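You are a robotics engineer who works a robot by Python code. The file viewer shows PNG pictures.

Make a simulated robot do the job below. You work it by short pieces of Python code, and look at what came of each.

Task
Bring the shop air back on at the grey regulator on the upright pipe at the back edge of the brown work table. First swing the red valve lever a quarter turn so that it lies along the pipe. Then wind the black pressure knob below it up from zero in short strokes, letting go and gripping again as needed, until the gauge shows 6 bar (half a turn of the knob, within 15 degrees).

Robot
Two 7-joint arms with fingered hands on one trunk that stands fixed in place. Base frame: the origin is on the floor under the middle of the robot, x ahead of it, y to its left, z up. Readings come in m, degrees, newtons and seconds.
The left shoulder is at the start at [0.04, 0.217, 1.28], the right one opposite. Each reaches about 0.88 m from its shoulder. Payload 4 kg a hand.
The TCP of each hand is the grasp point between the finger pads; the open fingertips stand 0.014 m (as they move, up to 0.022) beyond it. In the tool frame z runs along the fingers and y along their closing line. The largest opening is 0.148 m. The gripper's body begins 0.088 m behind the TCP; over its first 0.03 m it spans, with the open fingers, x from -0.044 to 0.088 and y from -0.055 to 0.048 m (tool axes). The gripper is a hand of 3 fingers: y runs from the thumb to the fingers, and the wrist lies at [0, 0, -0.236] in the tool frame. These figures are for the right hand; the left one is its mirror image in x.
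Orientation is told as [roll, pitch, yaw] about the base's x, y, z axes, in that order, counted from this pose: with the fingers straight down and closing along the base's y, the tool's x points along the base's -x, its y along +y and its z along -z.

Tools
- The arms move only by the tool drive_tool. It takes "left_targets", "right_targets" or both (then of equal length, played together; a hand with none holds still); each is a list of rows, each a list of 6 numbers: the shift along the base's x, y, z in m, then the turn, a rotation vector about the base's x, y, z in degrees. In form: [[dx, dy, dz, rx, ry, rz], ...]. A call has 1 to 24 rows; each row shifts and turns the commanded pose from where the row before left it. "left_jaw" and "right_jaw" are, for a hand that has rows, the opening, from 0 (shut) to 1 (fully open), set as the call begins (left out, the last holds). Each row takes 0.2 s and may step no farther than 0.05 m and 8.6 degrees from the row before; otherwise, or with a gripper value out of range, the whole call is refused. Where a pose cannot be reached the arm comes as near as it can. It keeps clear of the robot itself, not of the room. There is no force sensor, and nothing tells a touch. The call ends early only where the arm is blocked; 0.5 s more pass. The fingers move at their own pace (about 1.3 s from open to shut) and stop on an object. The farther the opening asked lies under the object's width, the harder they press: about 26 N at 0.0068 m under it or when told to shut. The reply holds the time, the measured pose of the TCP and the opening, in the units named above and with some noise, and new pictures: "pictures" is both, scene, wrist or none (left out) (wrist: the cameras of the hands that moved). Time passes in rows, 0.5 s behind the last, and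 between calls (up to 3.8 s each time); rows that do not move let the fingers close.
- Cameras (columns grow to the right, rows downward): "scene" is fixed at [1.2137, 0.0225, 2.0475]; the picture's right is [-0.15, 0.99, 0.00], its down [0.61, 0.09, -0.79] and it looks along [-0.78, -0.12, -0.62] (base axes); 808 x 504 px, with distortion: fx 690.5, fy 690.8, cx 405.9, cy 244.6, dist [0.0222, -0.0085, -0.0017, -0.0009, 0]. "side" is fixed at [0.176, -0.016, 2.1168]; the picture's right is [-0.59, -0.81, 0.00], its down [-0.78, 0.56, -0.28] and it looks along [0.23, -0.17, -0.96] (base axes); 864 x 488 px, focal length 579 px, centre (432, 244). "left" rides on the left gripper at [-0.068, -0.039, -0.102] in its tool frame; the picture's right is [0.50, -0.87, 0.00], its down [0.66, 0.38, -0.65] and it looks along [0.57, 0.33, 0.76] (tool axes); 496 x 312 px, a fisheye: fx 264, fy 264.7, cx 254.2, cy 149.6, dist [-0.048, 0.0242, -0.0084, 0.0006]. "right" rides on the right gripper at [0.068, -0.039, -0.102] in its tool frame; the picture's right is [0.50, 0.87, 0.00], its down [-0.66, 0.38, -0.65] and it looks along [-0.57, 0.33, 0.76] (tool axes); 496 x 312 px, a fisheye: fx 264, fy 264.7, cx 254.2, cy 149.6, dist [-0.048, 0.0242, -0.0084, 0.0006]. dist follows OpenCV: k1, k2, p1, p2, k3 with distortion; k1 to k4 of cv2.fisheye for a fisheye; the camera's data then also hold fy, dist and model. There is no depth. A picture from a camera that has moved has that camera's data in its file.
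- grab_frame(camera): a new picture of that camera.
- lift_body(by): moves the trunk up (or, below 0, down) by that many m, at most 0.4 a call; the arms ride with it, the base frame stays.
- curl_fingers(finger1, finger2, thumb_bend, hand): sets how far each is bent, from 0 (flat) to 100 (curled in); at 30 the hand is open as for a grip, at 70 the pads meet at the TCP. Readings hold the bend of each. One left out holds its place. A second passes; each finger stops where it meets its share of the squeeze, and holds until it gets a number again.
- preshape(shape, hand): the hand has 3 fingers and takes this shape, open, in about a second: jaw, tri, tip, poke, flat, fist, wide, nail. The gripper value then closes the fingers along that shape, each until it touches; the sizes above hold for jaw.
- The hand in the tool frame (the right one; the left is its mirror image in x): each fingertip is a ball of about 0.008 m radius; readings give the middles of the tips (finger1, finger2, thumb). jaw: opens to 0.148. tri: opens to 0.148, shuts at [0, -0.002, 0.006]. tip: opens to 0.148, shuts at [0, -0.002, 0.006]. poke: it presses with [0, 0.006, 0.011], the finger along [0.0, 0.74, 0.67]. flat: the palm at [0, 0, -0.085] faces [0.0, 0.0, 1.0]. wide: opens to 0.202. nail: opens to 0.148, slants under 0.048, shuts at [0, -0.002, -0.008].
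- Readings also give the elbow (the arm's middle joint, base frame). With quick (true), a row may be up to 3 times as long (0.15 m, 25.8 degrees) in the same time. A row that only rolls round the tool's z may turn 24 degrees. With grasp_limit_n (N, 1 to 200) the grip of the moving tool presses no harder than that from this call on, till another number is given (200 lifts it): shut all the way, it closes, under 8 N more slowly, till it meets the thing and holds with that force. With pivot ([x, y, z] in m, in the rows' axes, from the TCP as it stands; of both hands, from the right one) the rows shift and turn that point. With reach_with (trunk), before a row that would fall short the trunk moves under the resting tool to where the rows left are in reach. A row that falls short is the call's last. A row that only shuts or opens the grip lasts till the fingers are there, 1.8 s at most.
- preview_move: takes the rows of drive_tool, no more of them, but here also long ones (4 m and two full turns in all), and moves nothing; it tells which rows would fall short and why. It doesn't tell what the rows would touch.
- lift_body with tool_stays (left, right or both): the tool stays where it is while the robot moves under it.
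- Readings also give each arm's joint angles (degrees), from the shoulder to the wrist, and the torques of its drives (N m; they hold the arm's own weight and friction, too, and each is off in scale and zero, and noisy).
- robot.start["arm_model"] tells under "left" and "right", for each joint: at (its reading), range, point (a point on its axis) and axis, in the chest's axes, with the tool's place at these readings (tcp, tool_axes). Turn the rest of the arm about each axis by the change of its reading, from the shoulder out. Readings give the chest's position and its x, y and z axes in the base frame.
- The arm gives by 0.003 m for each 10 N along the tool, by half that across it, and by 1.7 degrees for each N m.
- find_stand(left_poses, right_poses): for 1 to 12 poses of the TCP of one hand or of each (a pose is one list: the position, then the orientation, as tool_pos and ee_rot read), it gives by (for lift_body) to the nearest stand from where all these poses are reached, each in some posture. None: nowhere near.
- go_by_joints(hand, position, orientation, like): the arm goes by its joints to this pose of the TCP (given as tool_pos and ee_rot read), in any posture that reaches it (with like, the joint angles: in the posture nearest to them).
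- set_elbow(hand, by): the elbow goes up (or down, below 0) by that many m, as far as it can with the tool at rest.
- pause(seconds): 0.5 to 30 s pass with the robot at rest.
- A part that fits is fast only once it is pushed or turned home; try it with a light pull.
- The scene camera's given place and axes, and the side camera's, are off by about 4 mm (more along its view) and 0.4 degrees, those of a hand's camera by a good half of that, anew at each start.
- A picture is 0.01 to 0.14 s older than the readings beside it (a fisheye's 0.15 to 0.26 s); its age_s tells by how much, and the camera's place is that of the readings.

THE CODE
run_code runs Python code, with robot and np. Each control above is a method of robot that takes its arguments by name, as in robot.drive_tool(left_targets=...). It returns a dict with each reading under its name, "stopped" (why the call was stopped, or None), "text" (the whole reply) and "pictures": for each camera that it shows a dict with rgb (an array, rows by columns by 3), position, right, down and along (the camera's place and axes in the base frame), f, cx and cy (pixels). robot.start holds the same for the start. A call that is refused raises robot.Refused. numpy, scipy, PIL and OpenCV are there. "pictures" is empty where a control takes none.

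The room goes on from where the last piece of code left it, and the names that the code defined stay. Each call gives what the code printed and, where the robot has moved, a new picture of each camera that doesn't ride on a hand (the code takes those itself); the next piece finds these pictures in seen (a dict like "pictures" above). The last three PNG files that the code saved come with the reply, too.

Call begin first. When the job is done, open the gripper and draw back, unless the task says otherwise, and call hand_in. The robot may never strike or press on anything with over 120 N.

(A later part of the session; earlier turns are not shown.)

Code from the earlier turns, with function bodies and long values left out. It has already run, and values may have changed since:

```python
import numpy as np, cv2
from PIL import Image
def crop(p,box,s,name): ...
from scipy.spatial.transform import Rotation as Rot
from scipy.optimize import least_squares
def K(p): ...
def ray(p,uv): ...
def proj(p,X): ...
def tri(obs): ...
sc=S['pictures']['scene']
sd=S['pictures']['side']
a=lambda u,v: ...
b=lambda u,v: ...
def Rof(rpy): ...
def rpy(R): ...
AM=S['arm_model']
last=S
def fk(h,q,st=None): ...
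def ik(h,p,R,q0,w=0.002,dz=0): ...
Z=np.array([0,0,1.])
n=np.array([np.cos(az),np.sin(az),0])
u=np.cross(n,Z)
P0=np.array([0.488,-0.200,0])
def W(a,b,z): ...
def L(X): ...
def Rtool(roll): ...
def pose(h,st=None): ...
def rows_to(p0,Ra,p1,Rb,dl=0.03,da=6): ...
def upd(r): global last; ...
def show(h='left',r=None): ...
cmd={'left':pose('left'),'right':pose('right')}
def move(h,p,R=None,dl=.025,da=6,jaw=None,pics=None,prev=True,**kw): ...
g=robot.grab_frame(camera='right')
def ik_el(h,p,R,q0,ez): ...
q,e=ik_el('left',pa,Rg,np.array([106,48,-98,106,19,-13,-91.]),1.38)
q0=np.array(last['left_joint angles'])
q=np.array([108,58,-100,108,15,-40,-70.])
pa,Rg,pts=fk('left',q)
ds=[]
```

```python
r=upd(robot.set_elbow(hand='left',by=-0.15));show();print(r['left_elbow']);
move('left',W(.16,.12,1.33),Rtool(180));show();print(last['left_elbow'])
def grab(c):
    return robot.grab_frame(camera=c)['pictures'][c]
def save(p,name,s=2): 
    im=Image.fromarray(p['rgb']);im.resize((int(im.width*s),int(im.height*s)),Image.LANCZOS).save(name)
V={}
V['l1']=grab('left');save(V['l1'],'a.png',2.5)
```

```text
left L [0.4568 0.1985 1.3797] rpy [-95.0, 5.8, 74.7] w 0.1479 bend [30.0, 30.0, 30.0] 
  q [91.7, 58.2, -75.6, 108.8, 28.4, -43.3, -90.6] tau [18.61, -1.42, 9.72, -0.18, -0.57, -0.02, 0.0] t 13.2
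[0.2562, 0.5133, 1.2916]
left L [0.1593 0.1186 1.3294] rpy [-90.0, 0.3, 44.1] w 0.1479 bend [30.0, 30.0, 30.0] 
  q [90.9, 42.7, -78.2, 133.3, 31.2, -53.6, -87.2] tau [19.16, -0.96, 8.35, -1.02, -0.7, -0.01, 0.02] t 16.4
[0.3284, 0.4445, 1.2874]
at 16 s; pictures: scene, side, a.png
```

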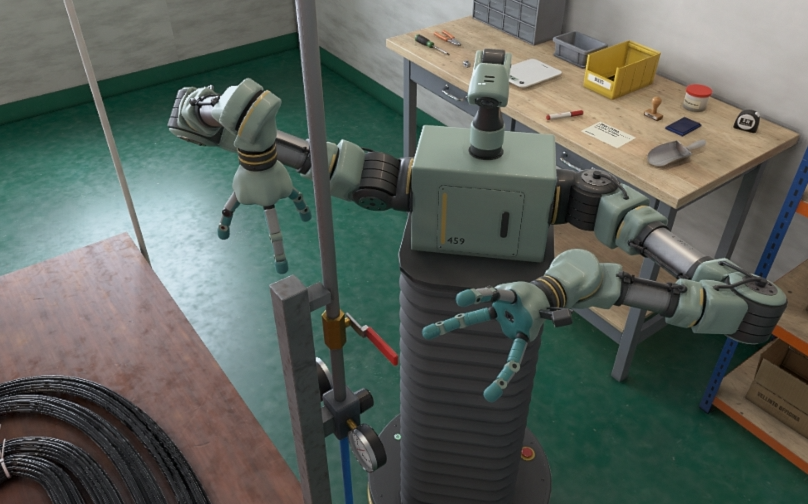

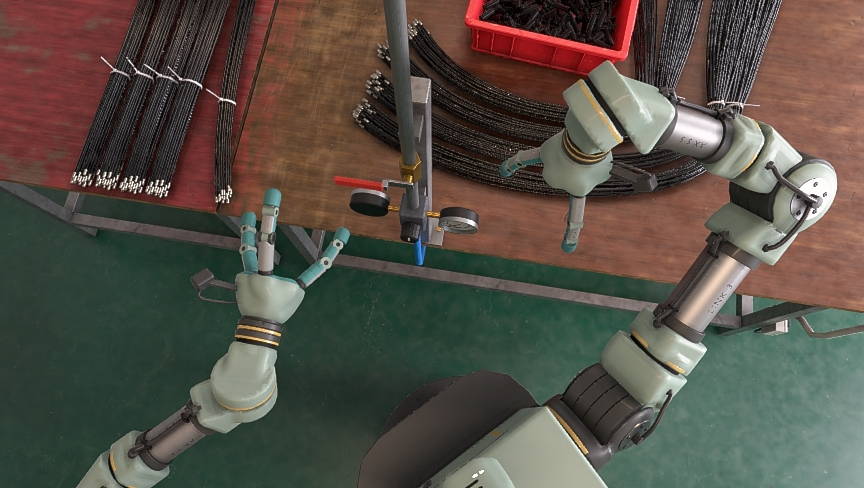

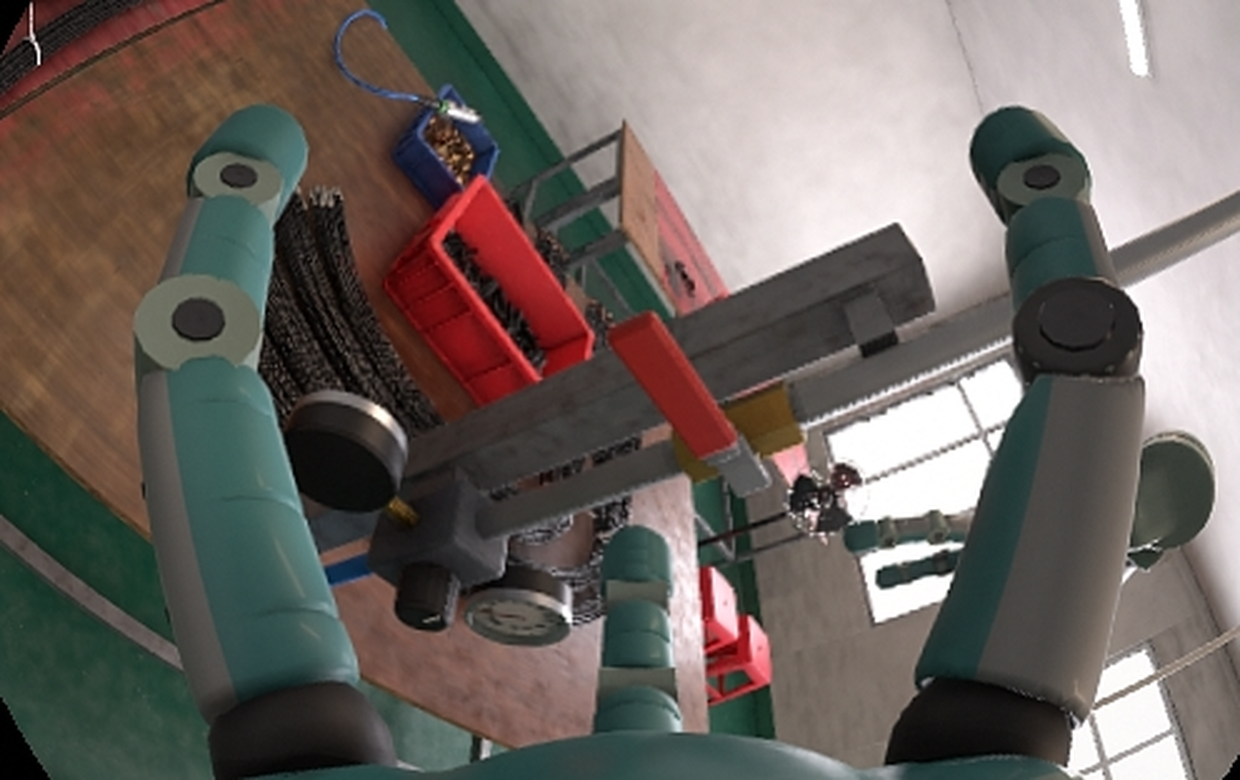

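```python
from PIL import ImageDraw
def plane(p,b,ur,zr,res=0.00025,grid=0.01,name=None,gain=1.0):
    # front view on the plane n=b; columns: u decreasing, rows: z decreasing
    us=np.arange(ur[1],ur[0],-res);zs=np.arange(zr[1],zr[0],-res)
    U,Zs=np.meshgrid(us,zs);X=P0+U.reshape(-1,1)*u+b*n+Zs.reshape(-1,1)*Z
    uv=proj(p,X).reshape(*U.shape,2).astype(np.float32)
    im=cv2.remap(p['rgb'],uv[...,0],uv[...,1],cv2.INTER_CUBIC)
    if gain!=1: im=(255*(im/255.)**(1/gain)).astype(np.uint8)
    im=Image.fromarray(im);d=ImageDraw.Draw(im)
    if grid:
        for a_ in np.arange(np.ceil(ur[0]/grid)*grid,ur[1],grid):
            x=(ur[1]-a_)/res;d.line([x,0,x,8],fill='yellow');d.text((x-8,9),'%d'%round(a_*1000),fill='yellow')
            for z in np.arange(np.ceil(zr[0]/grid)*grid,zr[1],grid):
                y=(zr[1]-z)/res;d.ellipse([x-1,y-1,x+1,y+1],fill='cyan')
        for z in np.arange(np.ceil(zr[0]/grid)*grid,zr[1],grid):
            y=(zr[1]-z)/res;d.text((0,y-5),'%d'%round(z*1000),fill='yellow')
    if name: im.save(name)
    return im
def stack(ims,name,hor=False):
    A=[np.array(i) for i in ims];Image.fromarray(np.hstack(A) if hor else np.vstack(A)).save(name)
move('left',W(.07,.085,1.304));show()
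V['l2']=grab('left')
move('left',W(.0,.085,1.304));show()
V['l3']=grab('left')
stack([plane(V[k],.041,(-.04,.14),(1.265,1.345),res=.0002,gain=1.3) for k in('l1','l2','l3')],'b.png')
stack([Image.fromarray(V[k]['rgb']).resize((992,624),Image.LANCZOS) for k in('l2','l3')],'a.png')
```

```text
left L [0.0714 0.0839 1.3044] rpy [-90.3, 0.4, 44.1] w 0.1479 bend [30.0, 30.0, 30.0] 
  q [86.9, 25.6, -79.2, 136.5, 30.2, -77.0, -77.3] tau [19.41, 0.13, 8.43, 0.09, -1.0, -0.17, 0.06] t 17.9
left L [0.002  0.0827 1.3027] rpy [-90.3, 0.4, 44.1] w 0.1479 bend [30.0, 30.0, 30.0] 
  q [86.2, 13.1, -79.0, 139.7, 35.9, -97.0, -69.6] tau [19.08, -0.8, 8.14, 0.02, -1.01, -0.27, 0.02] t 19.2
at 19 s; pictures: scene, side, b.png, a.png
```

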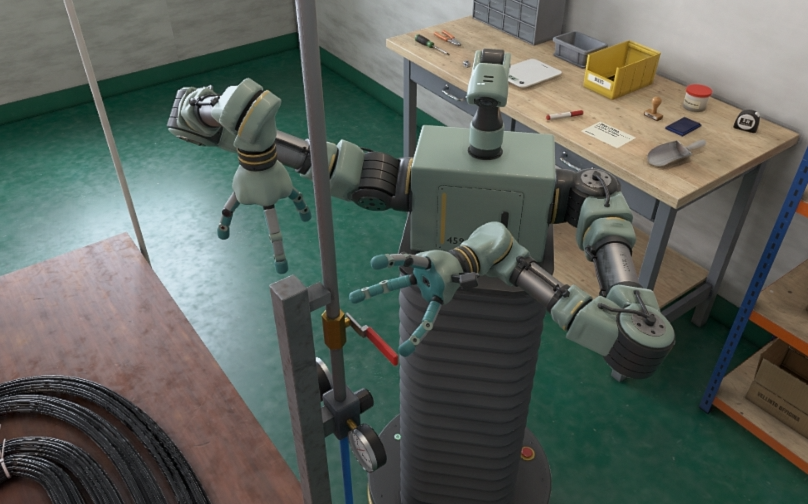

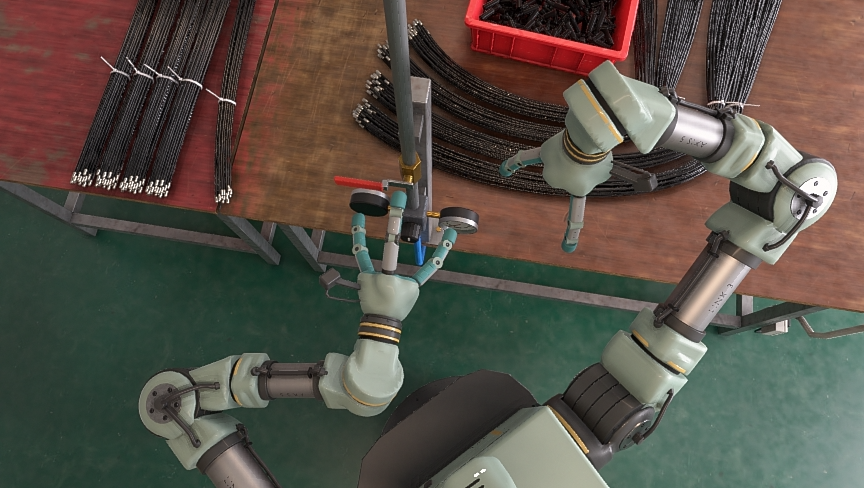

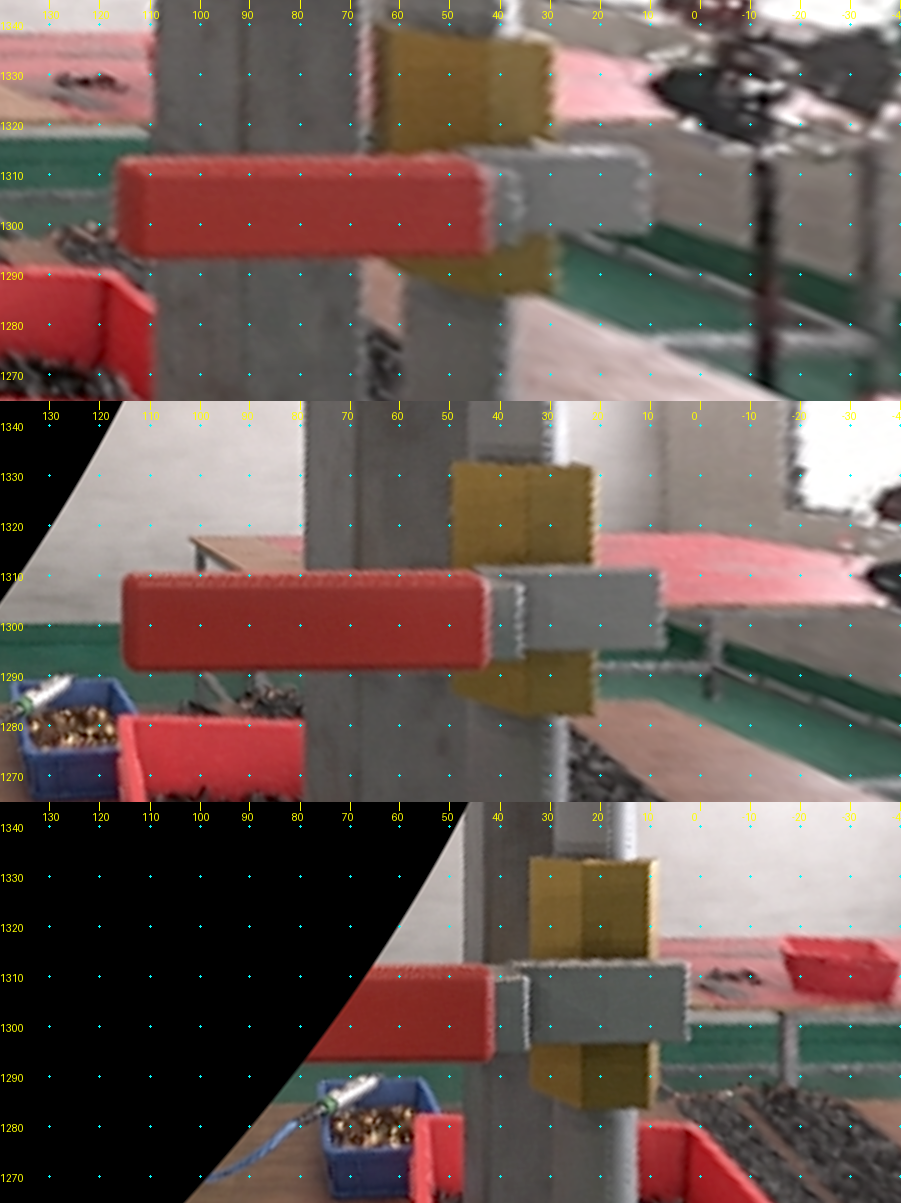

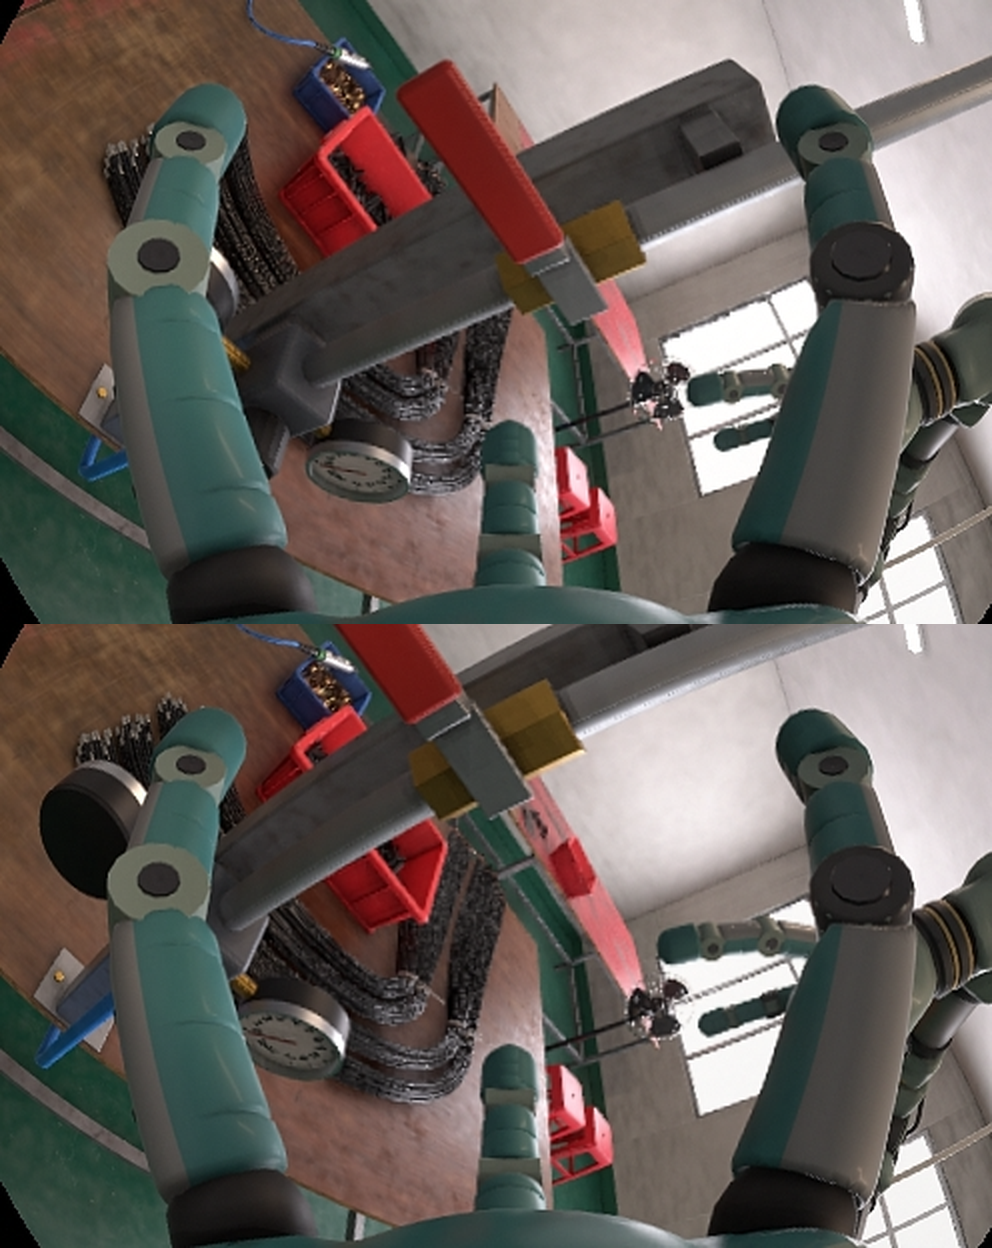

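```python
def onz(p,uv,z):
    o,d=ray(p,uv);return o+d*(z-o[2])/d[2]
def azi(A,B): d=A-B; return np.degrees(np.arctan2(d[1],d[0]))
print('table edge',azi(onz(sd,b(0,545),.8),onz(sd,b(900,676),.8)), azi(onz(sd,(225,215),.8),onz(sd,(860,311),.8)))
print('nipples',azi(onz(sd,b(342,437),1.108),onz(sd,b(598,474),1.108)))
print('lever',azi(onz(sd,b(75,283),1.312),onz(sd,b(310,317),1.312)))
print('table edge scene',azi(onz(sc,(300,503),.8),onz(sc,(130,235),.8)))
move('left',W(.0845,.075,1.2975),jaw=0.45);show();print(last['left_fingertips'])
V['l4']=grab('left');V['r4']=grab('right')
stack([Image.fromarray(V[k]['rgb']).resize((992,624),Image.LANCZOS) for k in('l4','r4')],'a.png')
plane(V['l4'],.040,(-.04,.14),(1.265,1.345),res=.0002,gain=1.3,name='b.png')
```

```text
table edge 45.393371603776934 45.0716523259693
nipples 45.3151985244609
lever 45.20269385148142
table edge scene 43.559322075567124
left L [0.0857 0.0758 1.2986] rpy [-90.3, 0.2, 44.0] w 0.0799 bend [51.0, 50.0, 47.0] 
  q [86.4, 27.2, -80.2, 133.7, 27.3, -71.5, -79.1] tau [19.65, 0.04, 8.3, 0.05, -1.0, -0.14, 0.06] t 20.5
[[-0.0383, 0.0213, 0.0052], [0.038, 0.0218, 0.0062], [-0.0001, -0.0509, 0.0056]]
at 21 s; pictures: scene, side, a.png, b.png
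```

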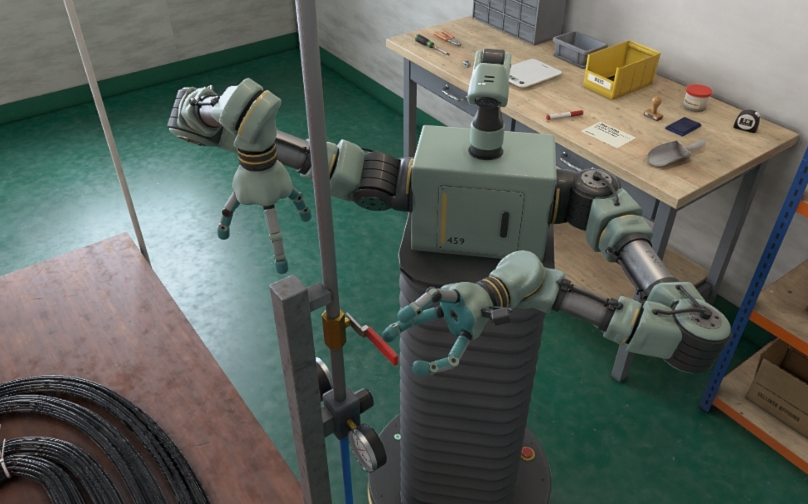

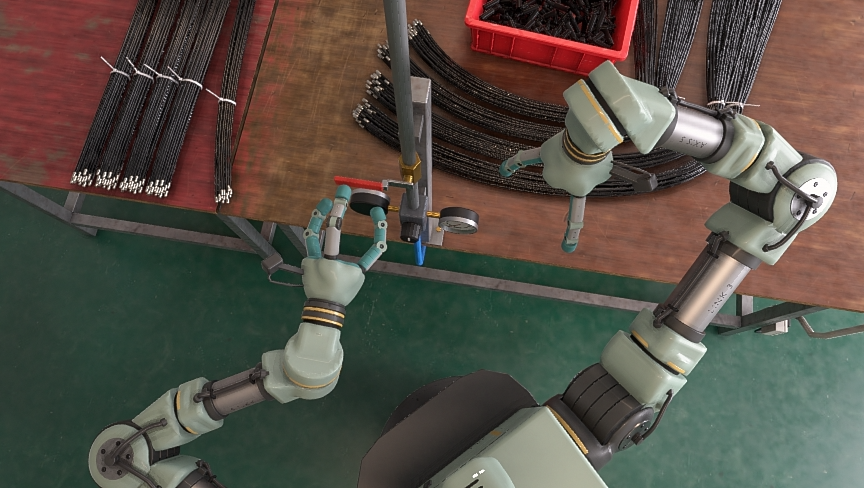

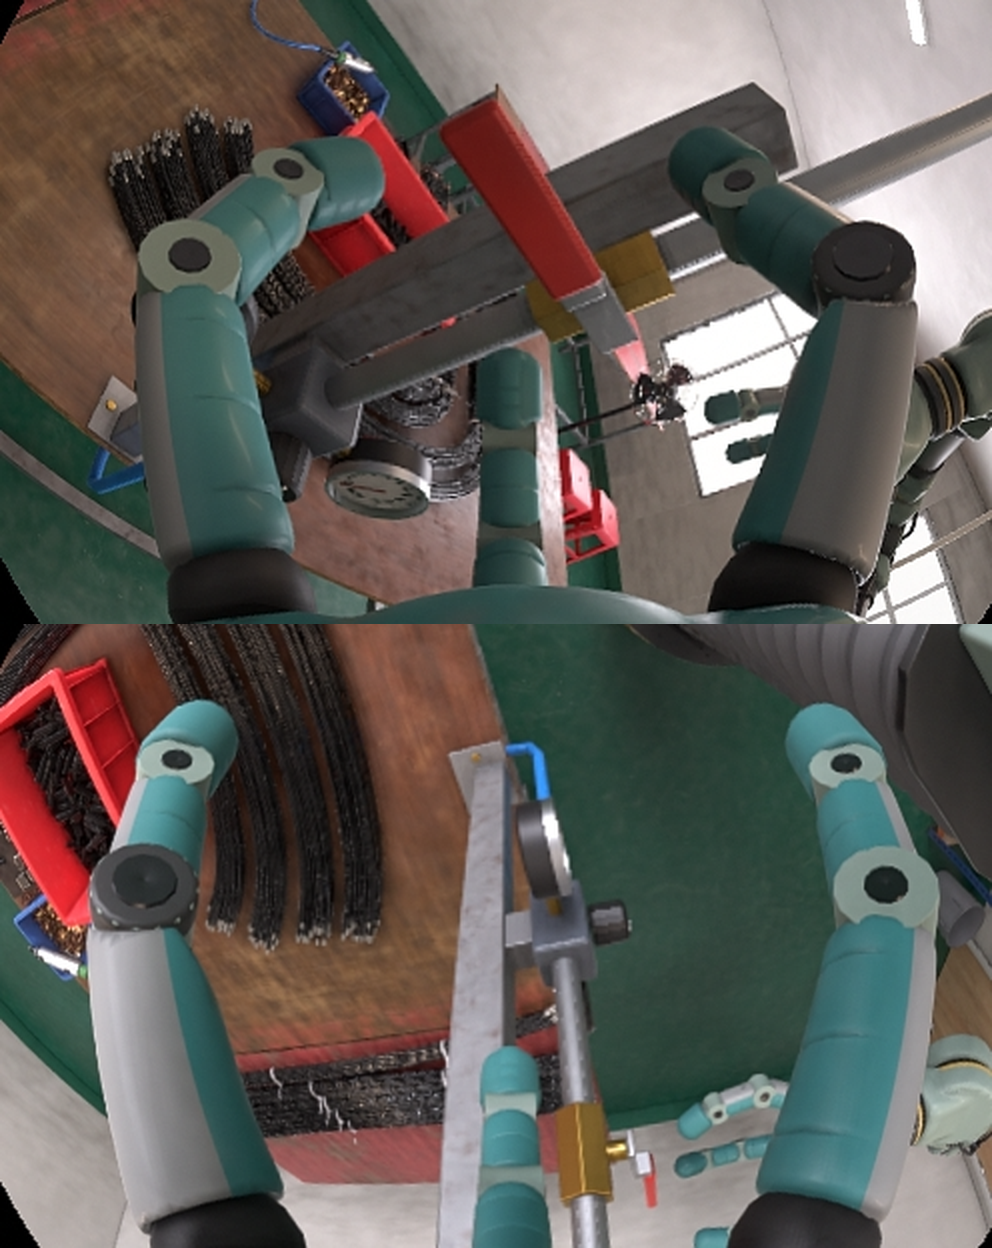

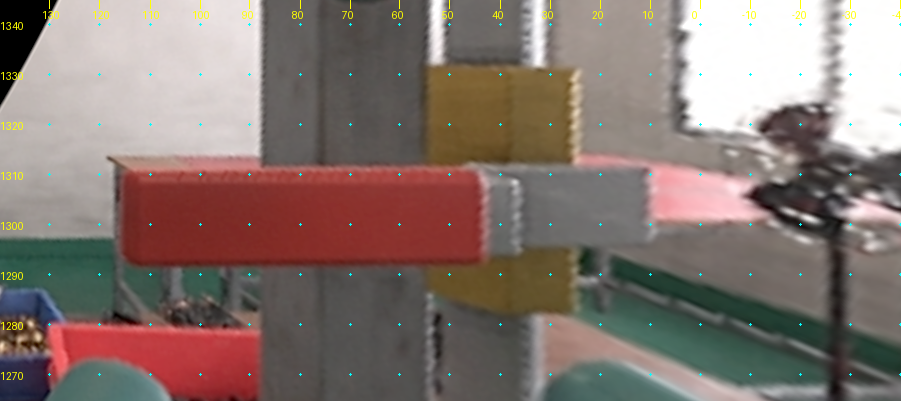

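```python
P0=np.array([0.4934,-0.1962,0]);az=np.radians(135); n=np.array([np.cos(az),np.sin(az),0]); u=np.cross(n,Z)
ZP=1.302
move('left',W(.077,.06,ZP-.005),Rtool(180));show()
move('left',W(.077,.038,ZP-.005),dl=.008);show();print(last['left_fingertips'])
V['l5']=grab('left');V['r5']=grab('right')
stack([Image.fromarray(V[k]['rgb']).resize((992,624),Image.LANCZOS) for k in('l5','r5')],'a.png')
plane(V['l5'],.039,(-.04,.14),(1.265,1.345),res=.0002,gain=1.3,name='b.png')
```

```text
left L [0.0789 0.0595 1.297 ] rpy [-89.9, 0.5, 44.9] w 0.0656 bend [52.0, 52.0, 52.0] 
  q [86.5, 24.7, -80.3, 131.1, 27.4, -72.4, -79.0] tau [21.06, -1.16, 8.95, 0.04, -0.81, -0.25, 0.1] t 21.7
left L [0.0786 0.0373 1.2984] rpy [-89.9, 0.5, 44.9] w 0.0657 bend [52.0, 52.0, 52.0] 
  q [86.7, 22.4, -80.7, 126.6, 26.3, -69.8, -80.0] tau [20.93, -0.7, 8.97, 0.33, -0.96, -0.2, 0.06] t 22.9
[[-0.036, 0.0202, 0.0059], [0.0343, 0.0203, 0.0056], [0.0001, -0.0411, 0.0062]]
at 23 s; pictures: scene, side, a.png, b.png
```

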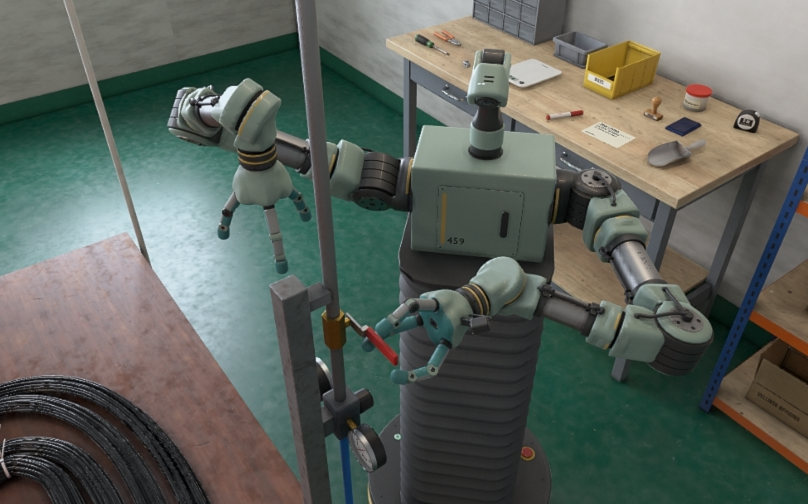

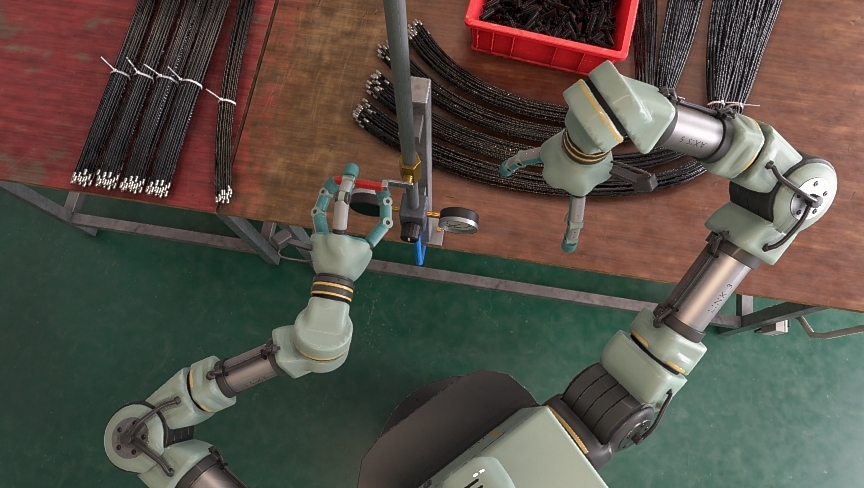

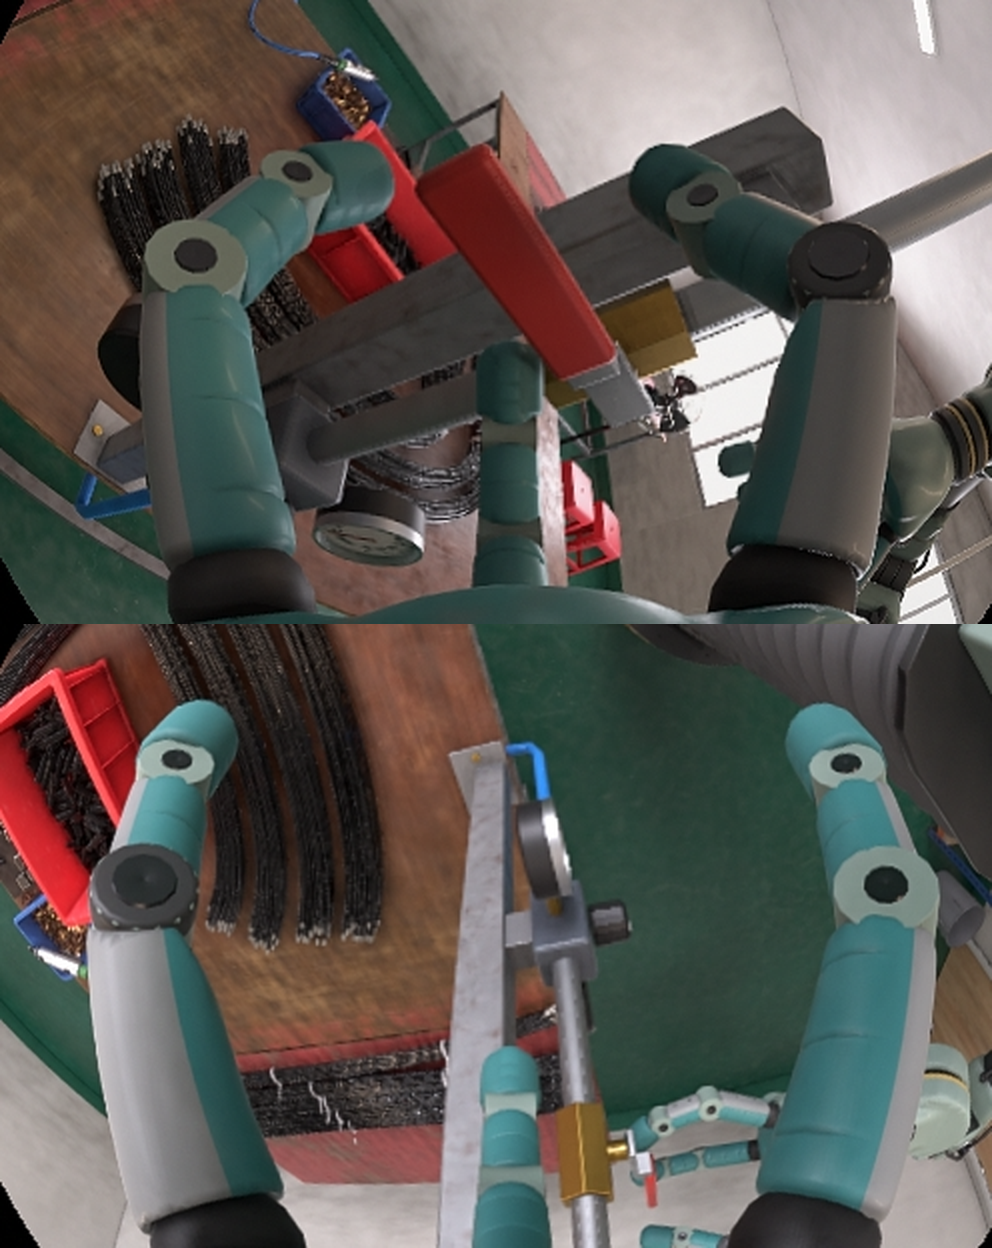

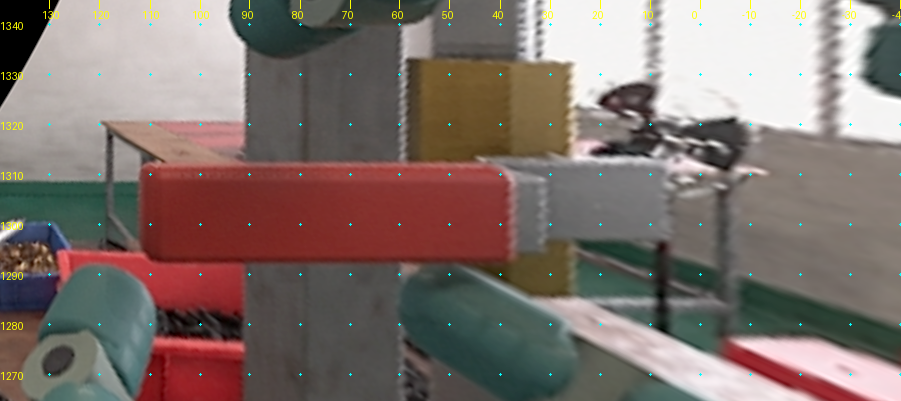

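```python
def grip(h,j,nrows=1,**kw):
    return upd(robot.drive_tool(**{h+'_targets':[[0.]*6]*nrows,h+'_jaw':j},**kw))
tau0=np.array(last['left_joint torques'])
grip('left',0.0,grasp_limit_n=20);show();print(last['left_fingertips'])
upd(robot.pause(seconds=.6));show();print(last['left_fingertips'])
V['l6']=grab('left');V['r6']=grab('right')
stack([Image.fromarray(V[k]['rgb']).resize((992,624),Image.LANCZOS) for k in('l6','r6')],'a.png')
plane(V['l6'],.039,(-.04,.14),(1.265,1.345),res=.0002,gain=1.3,name='b.png')
```

```text
left L [0.077  0.0384 1.297 ] rpy [-89.9, 0.3, 44.8] w 0.0233 bend [58.0, 62.0, 64.0] 
  q [86.6, 22.4, -80.8, 126.7, 26.2, -69.8, -80.0] tau [22.67, 1.1, 11.0, -0.83, -1.77, -0.89, 0.13] t 25.2
[[-0.0249, 0.0154, 0.0059], [0.017, 0.013, 0.0095], [-0.0001, -0.0199, 0.0061]]
left L [0.0767 0.0384 1.2965] rpy [-89.9, 0.3, 44.8] w 0.0199 bend [58.0, 63.0, 64.0] 
  q [86.6, 22.4, -80.8, 126.7, 26.2, -69.8, -80.0] tau [23.08, 1.55, 11.43, -0.99, -1.98, -0.92, 0.13] t 25.8
[[-0.0249, 0.0154, 0.0059], [0.0121, 0.0129, 0.0097], [-0.0001, -0.0199, 0.0061]]
at 26 s; pictures: scene, side, a.png, b.png
```

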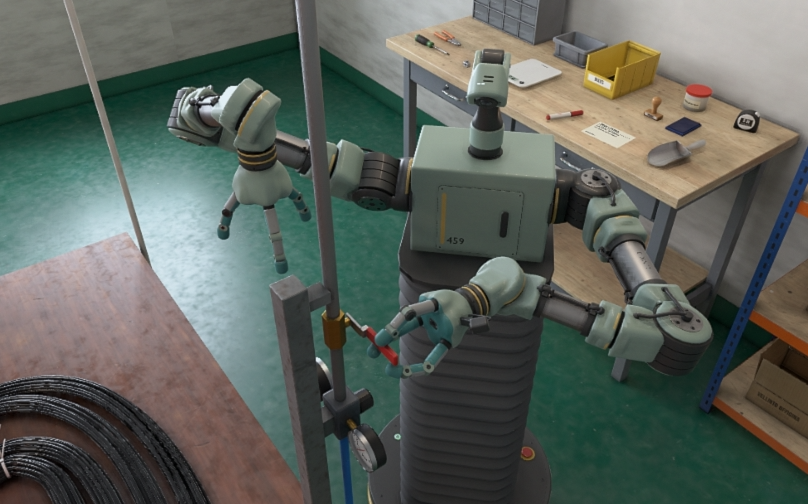

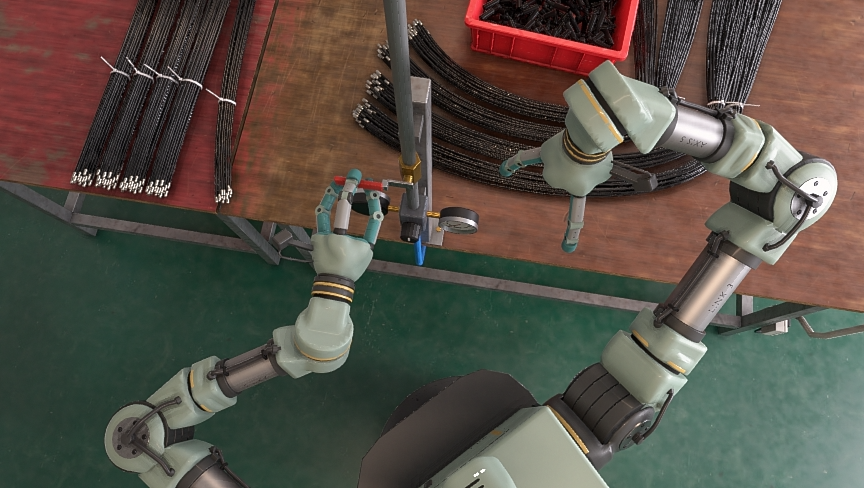

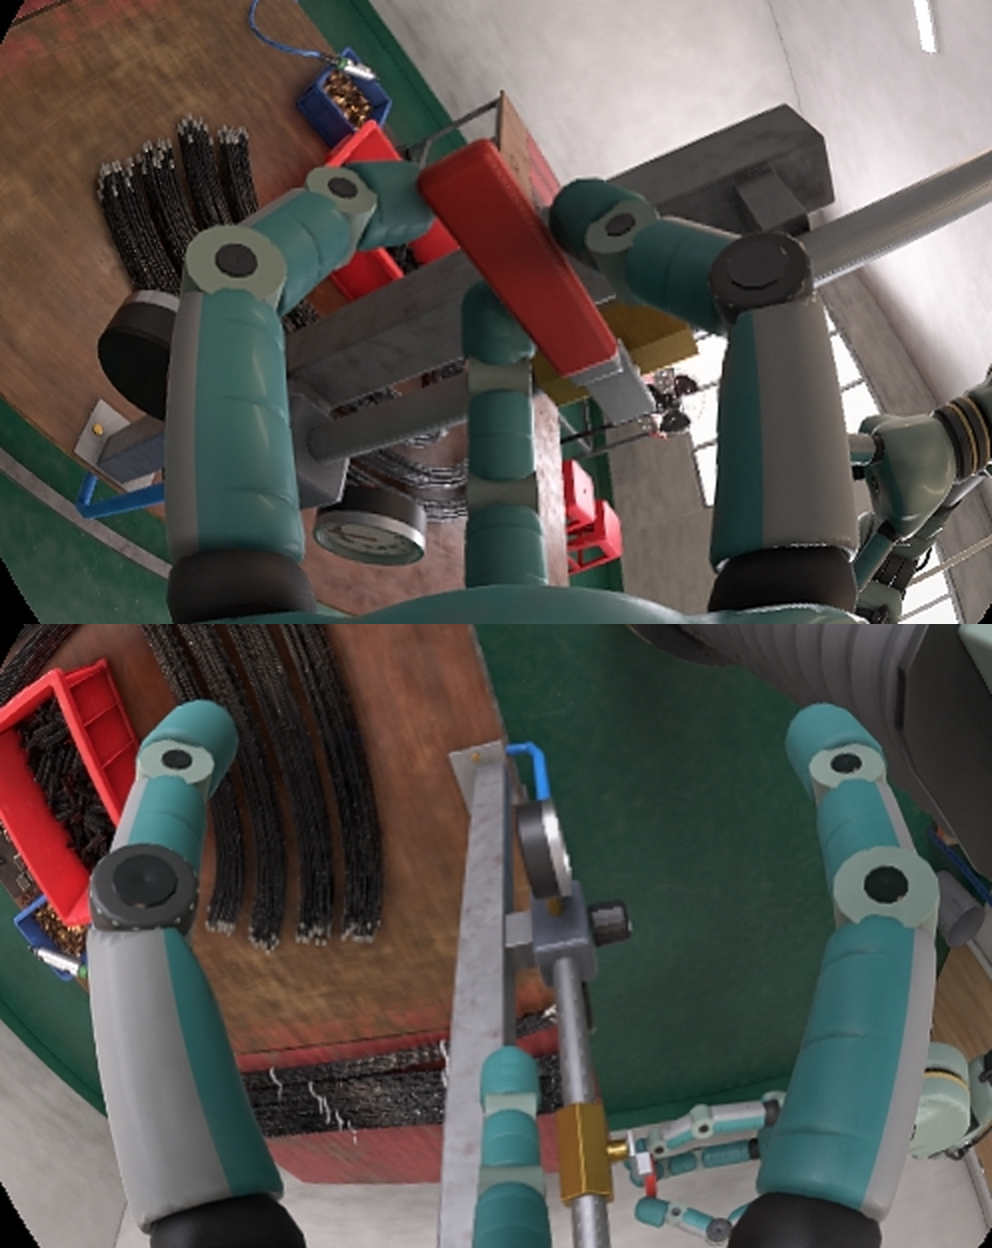

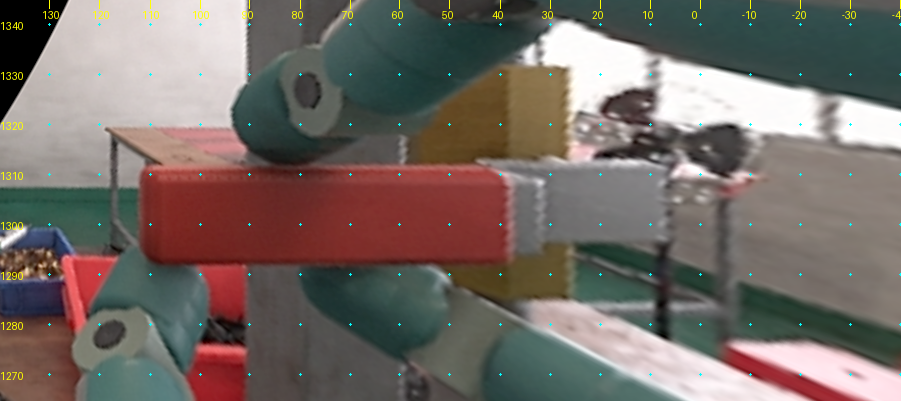

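```python
def wrench(h,r,tau_ref):
    q=np.array(r[h+'_joint angles']);p,R,_=fk(h,q,r);J=np.zeros((6,7))
    for i in range(7):
        dq=q.copy();dq[i]+=.01;p2,R2,_=fk(h,dq,r)
        J[:,i]=np.r_[p2-p,Rot.from_matrix(R2@R.T).as_rotvec()]/np.radians(.01)
    dt=np.array(r[h+'_joint torques'])-tau_ref
    w=np.array([1,1,1,1,3,3,8.])
    F=np.linalg.lstsq((J.T*w[:,None])[:,:3],dt*w,rcond=None)[0]
    return np.array([F@u,F@n,F@Z]).round(1) # force the hand exerts, in (u,n,z)
def arc(h,piv,axis,deg,step=3.,**kw):
    p0,Ra=cmd[h];N=int(np.ceil(abs(deg)/step));rows=[];pp=p0
    for i in range(1,N+1):
        Ri=Rot.from_rotvec(axis*np.radians(deg*i/N)).as_matrix();p=piv+Ri@(p0-piv)
        rows.append(list(map(float,np.r_[p-pp,axis*deg/N])));pp=p
    t=robot.preview_move(**{h+'_targets':rows})['text']
    if 'would fall short' in t: print(t); raise RuntimeError('short')
    r=upd(robot.drive_tool(**{h+'_targets':rows},**kw))
    if r['stopped']: print(r['text']);cmd[h]=pose(h);raise RuntimeError('stopped')
    cmd[h]=(pp,Ri@Ra);return r
print('F grip',wrench('left',last,tau0))
PIV=W(0,.038,ZP)
arc('left',PIV,n,4,step=1);show();print(last['left_fingertips'],'cmd',L(cmd['left'][0]),'F',wrench('left',last,tau0))
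V['l7']=grab('left')
stack([plane(V[k],.039,(-.04,.14),(1.265,1.345),res=.0002,gain=1.3) for k in('l6','l7')],'b.png')
```

```text
F grip [3.5 0.7 4.6]
left L [0.0765 0.0332 1.2947] rpy [-90.2, 4.0, 44.9] w 0.0182 bend [68.0, 71.0, 64.0] 
  q [84.7, 22.0, -79.6, 126.3, 25.5, -69.6, -77.9] tau [20.68, 3.47, 8.53, 0.02, -0.58, -1.1, 0.08] t 27.2
[[-0.012, 0.0081, 0.0012], [0.002, 0.0081, 0.0053], [-0.0001, -0.0199, 0.0061]] cmd [0.0765 0.038  1.2916] F [ 5.2  8.9 -2.1]
at 27 s; pictures: scene, side, b.png
```

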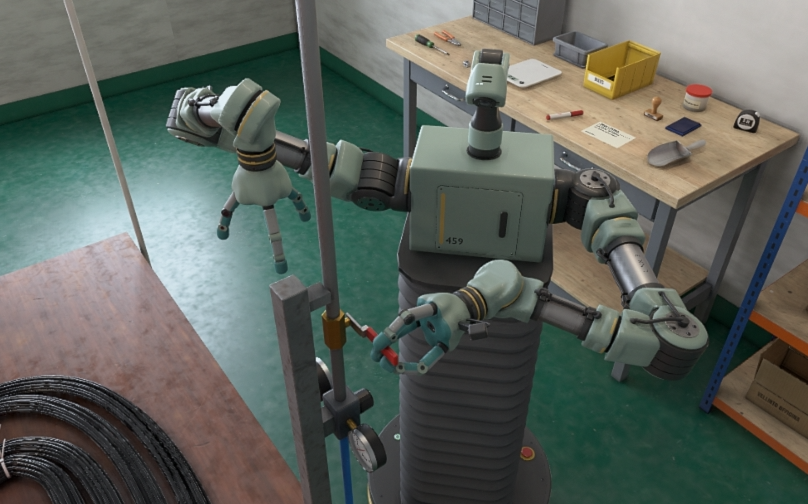

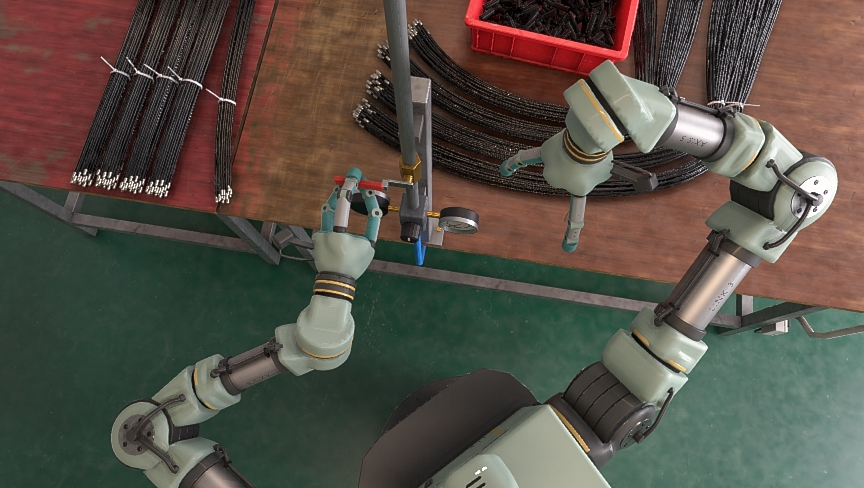

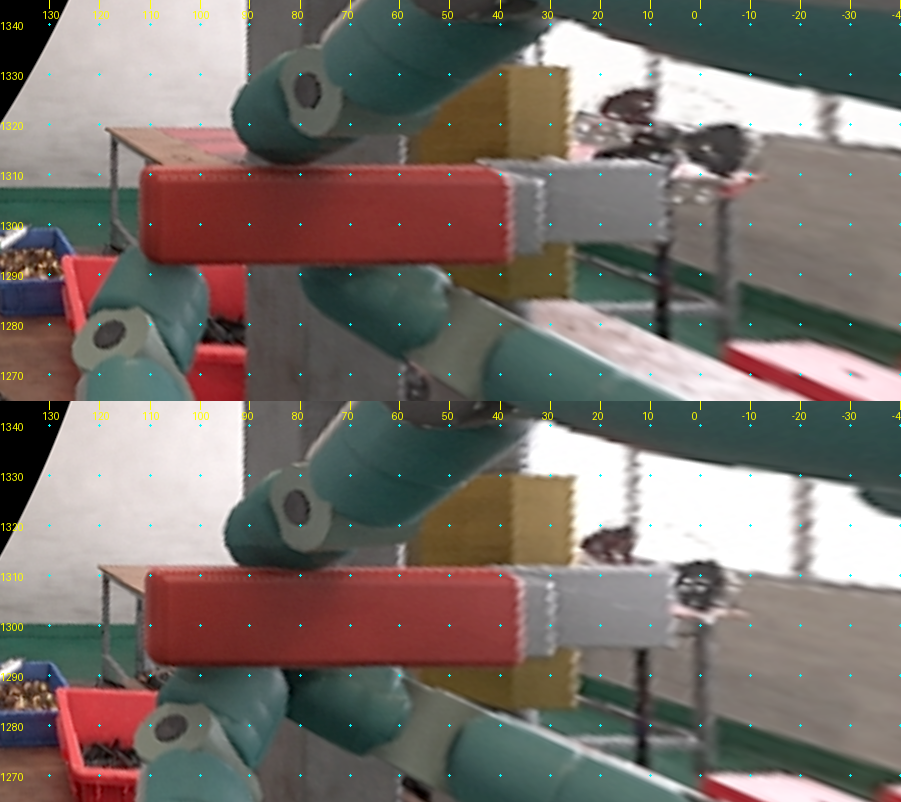

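```python
grip('left',0.42);show()
move('left',W(.075,.0425,ZP-.005),Rtool(180),dl=.004,da=2);upd(robot.pause(seconds=.5));show();tau0=np.array(last['left_joint torques'])
grip('left',0.0,grasp_limit_n=20);show();print(last['left_fingertips'],wrench('left',last,tau0))
upd(robot.pause(seconds=1));show();print(last['left_fingertips'],wrench('left',last,tau0))
V['l8']=grab('left');V['r8']=grab('right')
crop(V['r8'],(270,220,430,312),6,'a.png')
plane(V['l8'],.039,(-.04,.14),(1.265,1.345),res=.0002,gain=1.3,name='b.png')
```

```text
left L [0.0785 0.0378 1.2922] rpy [-90.0, 4.2, 44.9] w 0.0626 bend [53.0, 53.0, 53.0] 
  q [84.7, 22.1, -79.7, 126.6, 25.7, -69.9, -77.7] tau [21.95, 0.15, 9.12, 0.27, -0.8, -0.07, 0.04] t 29.2
left L [0.0776 0.0423 1.2993] rpy [-90.2, 0.1, 44.8] w 0.0626 bend [53.0, 53.0, 53.0] 
  q [86.4, 22.7, -80.7, 127.6, 25.9, -70.4, -79.9] tau [20.77, -0.6, 9.15, 0.32, -0.91, -0.17, 0.08] t 30.6
left L [0.0765 0.042  1.2969] rpy [-90.1, 0.1, 44.7] w 0.0277 bend [58.0, 62.0, 63.0] 
  q [86.4, 22.8, -80.8, 127.7, 25.9, -70.4, -79.9] tau [22.75, 1.34, 10.89, -0.62, -1.68, -0.86, 0.1] t 32.8
[[-0.0252, 0.0154, 0.0059], [0.0175, 0.0134, 0.0082], [0.0007, -0.0191, 0.0068]] [3.1 1.3 3.5]
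left L [0.0752 0.0431 1.2969] rpy [-90.0, 0.1, 44.6] w 0.0212 bend [59.0, 64.0, 64.0] 
  q [86.3, 22.8, -80.8, 127.8, 26.0, -70.4, -79.9] tau [23.72, 1.66, 11.98, -1.68, -2.24, -1.06, 0.1] t 33.8
[[-0.0238, 0.0138, 0.0064], [0.012, 0.0128, 0.0098], [-0.0007, -0.0205, 0.006]] [ 4.  -1.7  5.9]
at 34 s; pictures: scene, side, a.png, b.png
```

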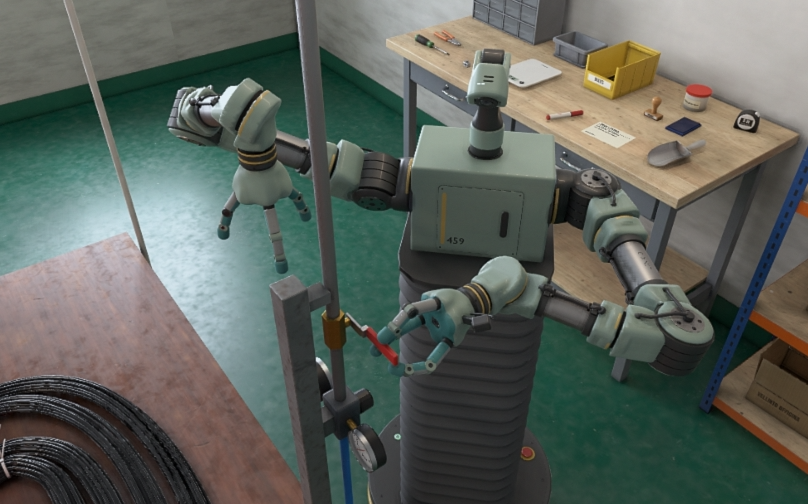

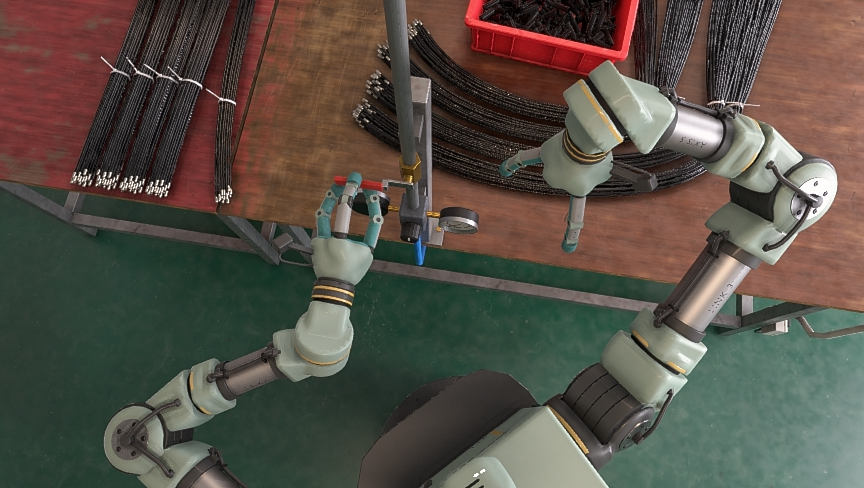

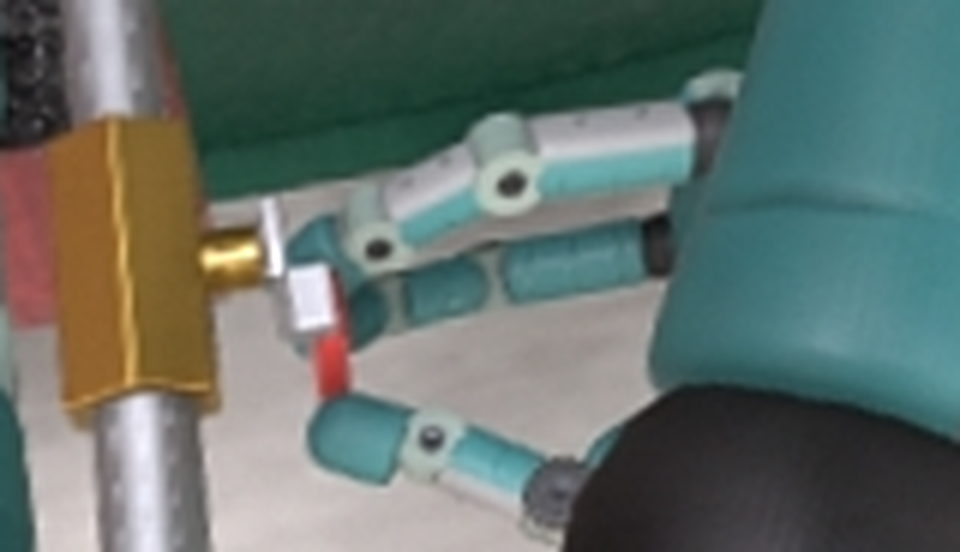

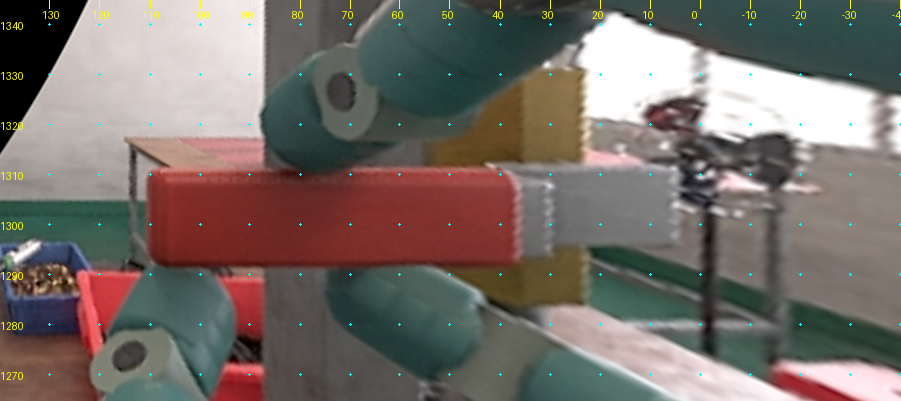

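```python
PIV=W(0,.0425,ZP);ang=0;ims=[]
for i in range(3):
    arc('left',PIV,n,3,step=1);ang+=3
    F=wrench('left',last,tau0);print(ang,L(pose('left')[0]),'cmd',L(cmd['left'][0]),'F',F,last['left_fingertips'],last['left_joint torques'])
    ims.append(plane(grab('left'),.039,(-.04,.14),(1.265,1.335),res=.0002,gain=1.3))
    if np.linalg.norm(F)>20: break
stack(ims,'b.png')
```

```text
3 [0.0748 0.0421 1.2944] cmd [0.0746 0.0425 1.2931] F [3.3 1.8 0.7] [[-0.0129, 0.0093, 0.002], [0.0019, 0.009, 0.0052], [0.0001, -0.0207, 0.006]] [20.89, 1.12, 9.7, -0.41, -1.19, -0.97, 0.06]
6 [0.0738 0.0424 1.292 ] cmd [0.0741 0.0425 1.2892] F [ 3.8  1.3 -3.7] [[-0.0135, 0.0072, 0.0017], [0.0009, 0.0086, 0.0047], [0.0006, -0.0215, 0.007]] [18.66, 1.56, 7.74, -0.92, -0.39, -0.91, 0.18]
9 [0.0742 0.0416 1.2924] cmd [0.0733 0.0425 1.2853] F [ 4.2  4.5 -9.9] [[-0.0151, 0.0045, 0.002], [0.0005, 0.0068, 0.0051], [0.0003, -0.0237, 0.0063]] [15.78, 3.02, 5.09, -0.97, 0.8, -0.57, 0.21]
at 37 s; pictures: scene, side, b.png
```

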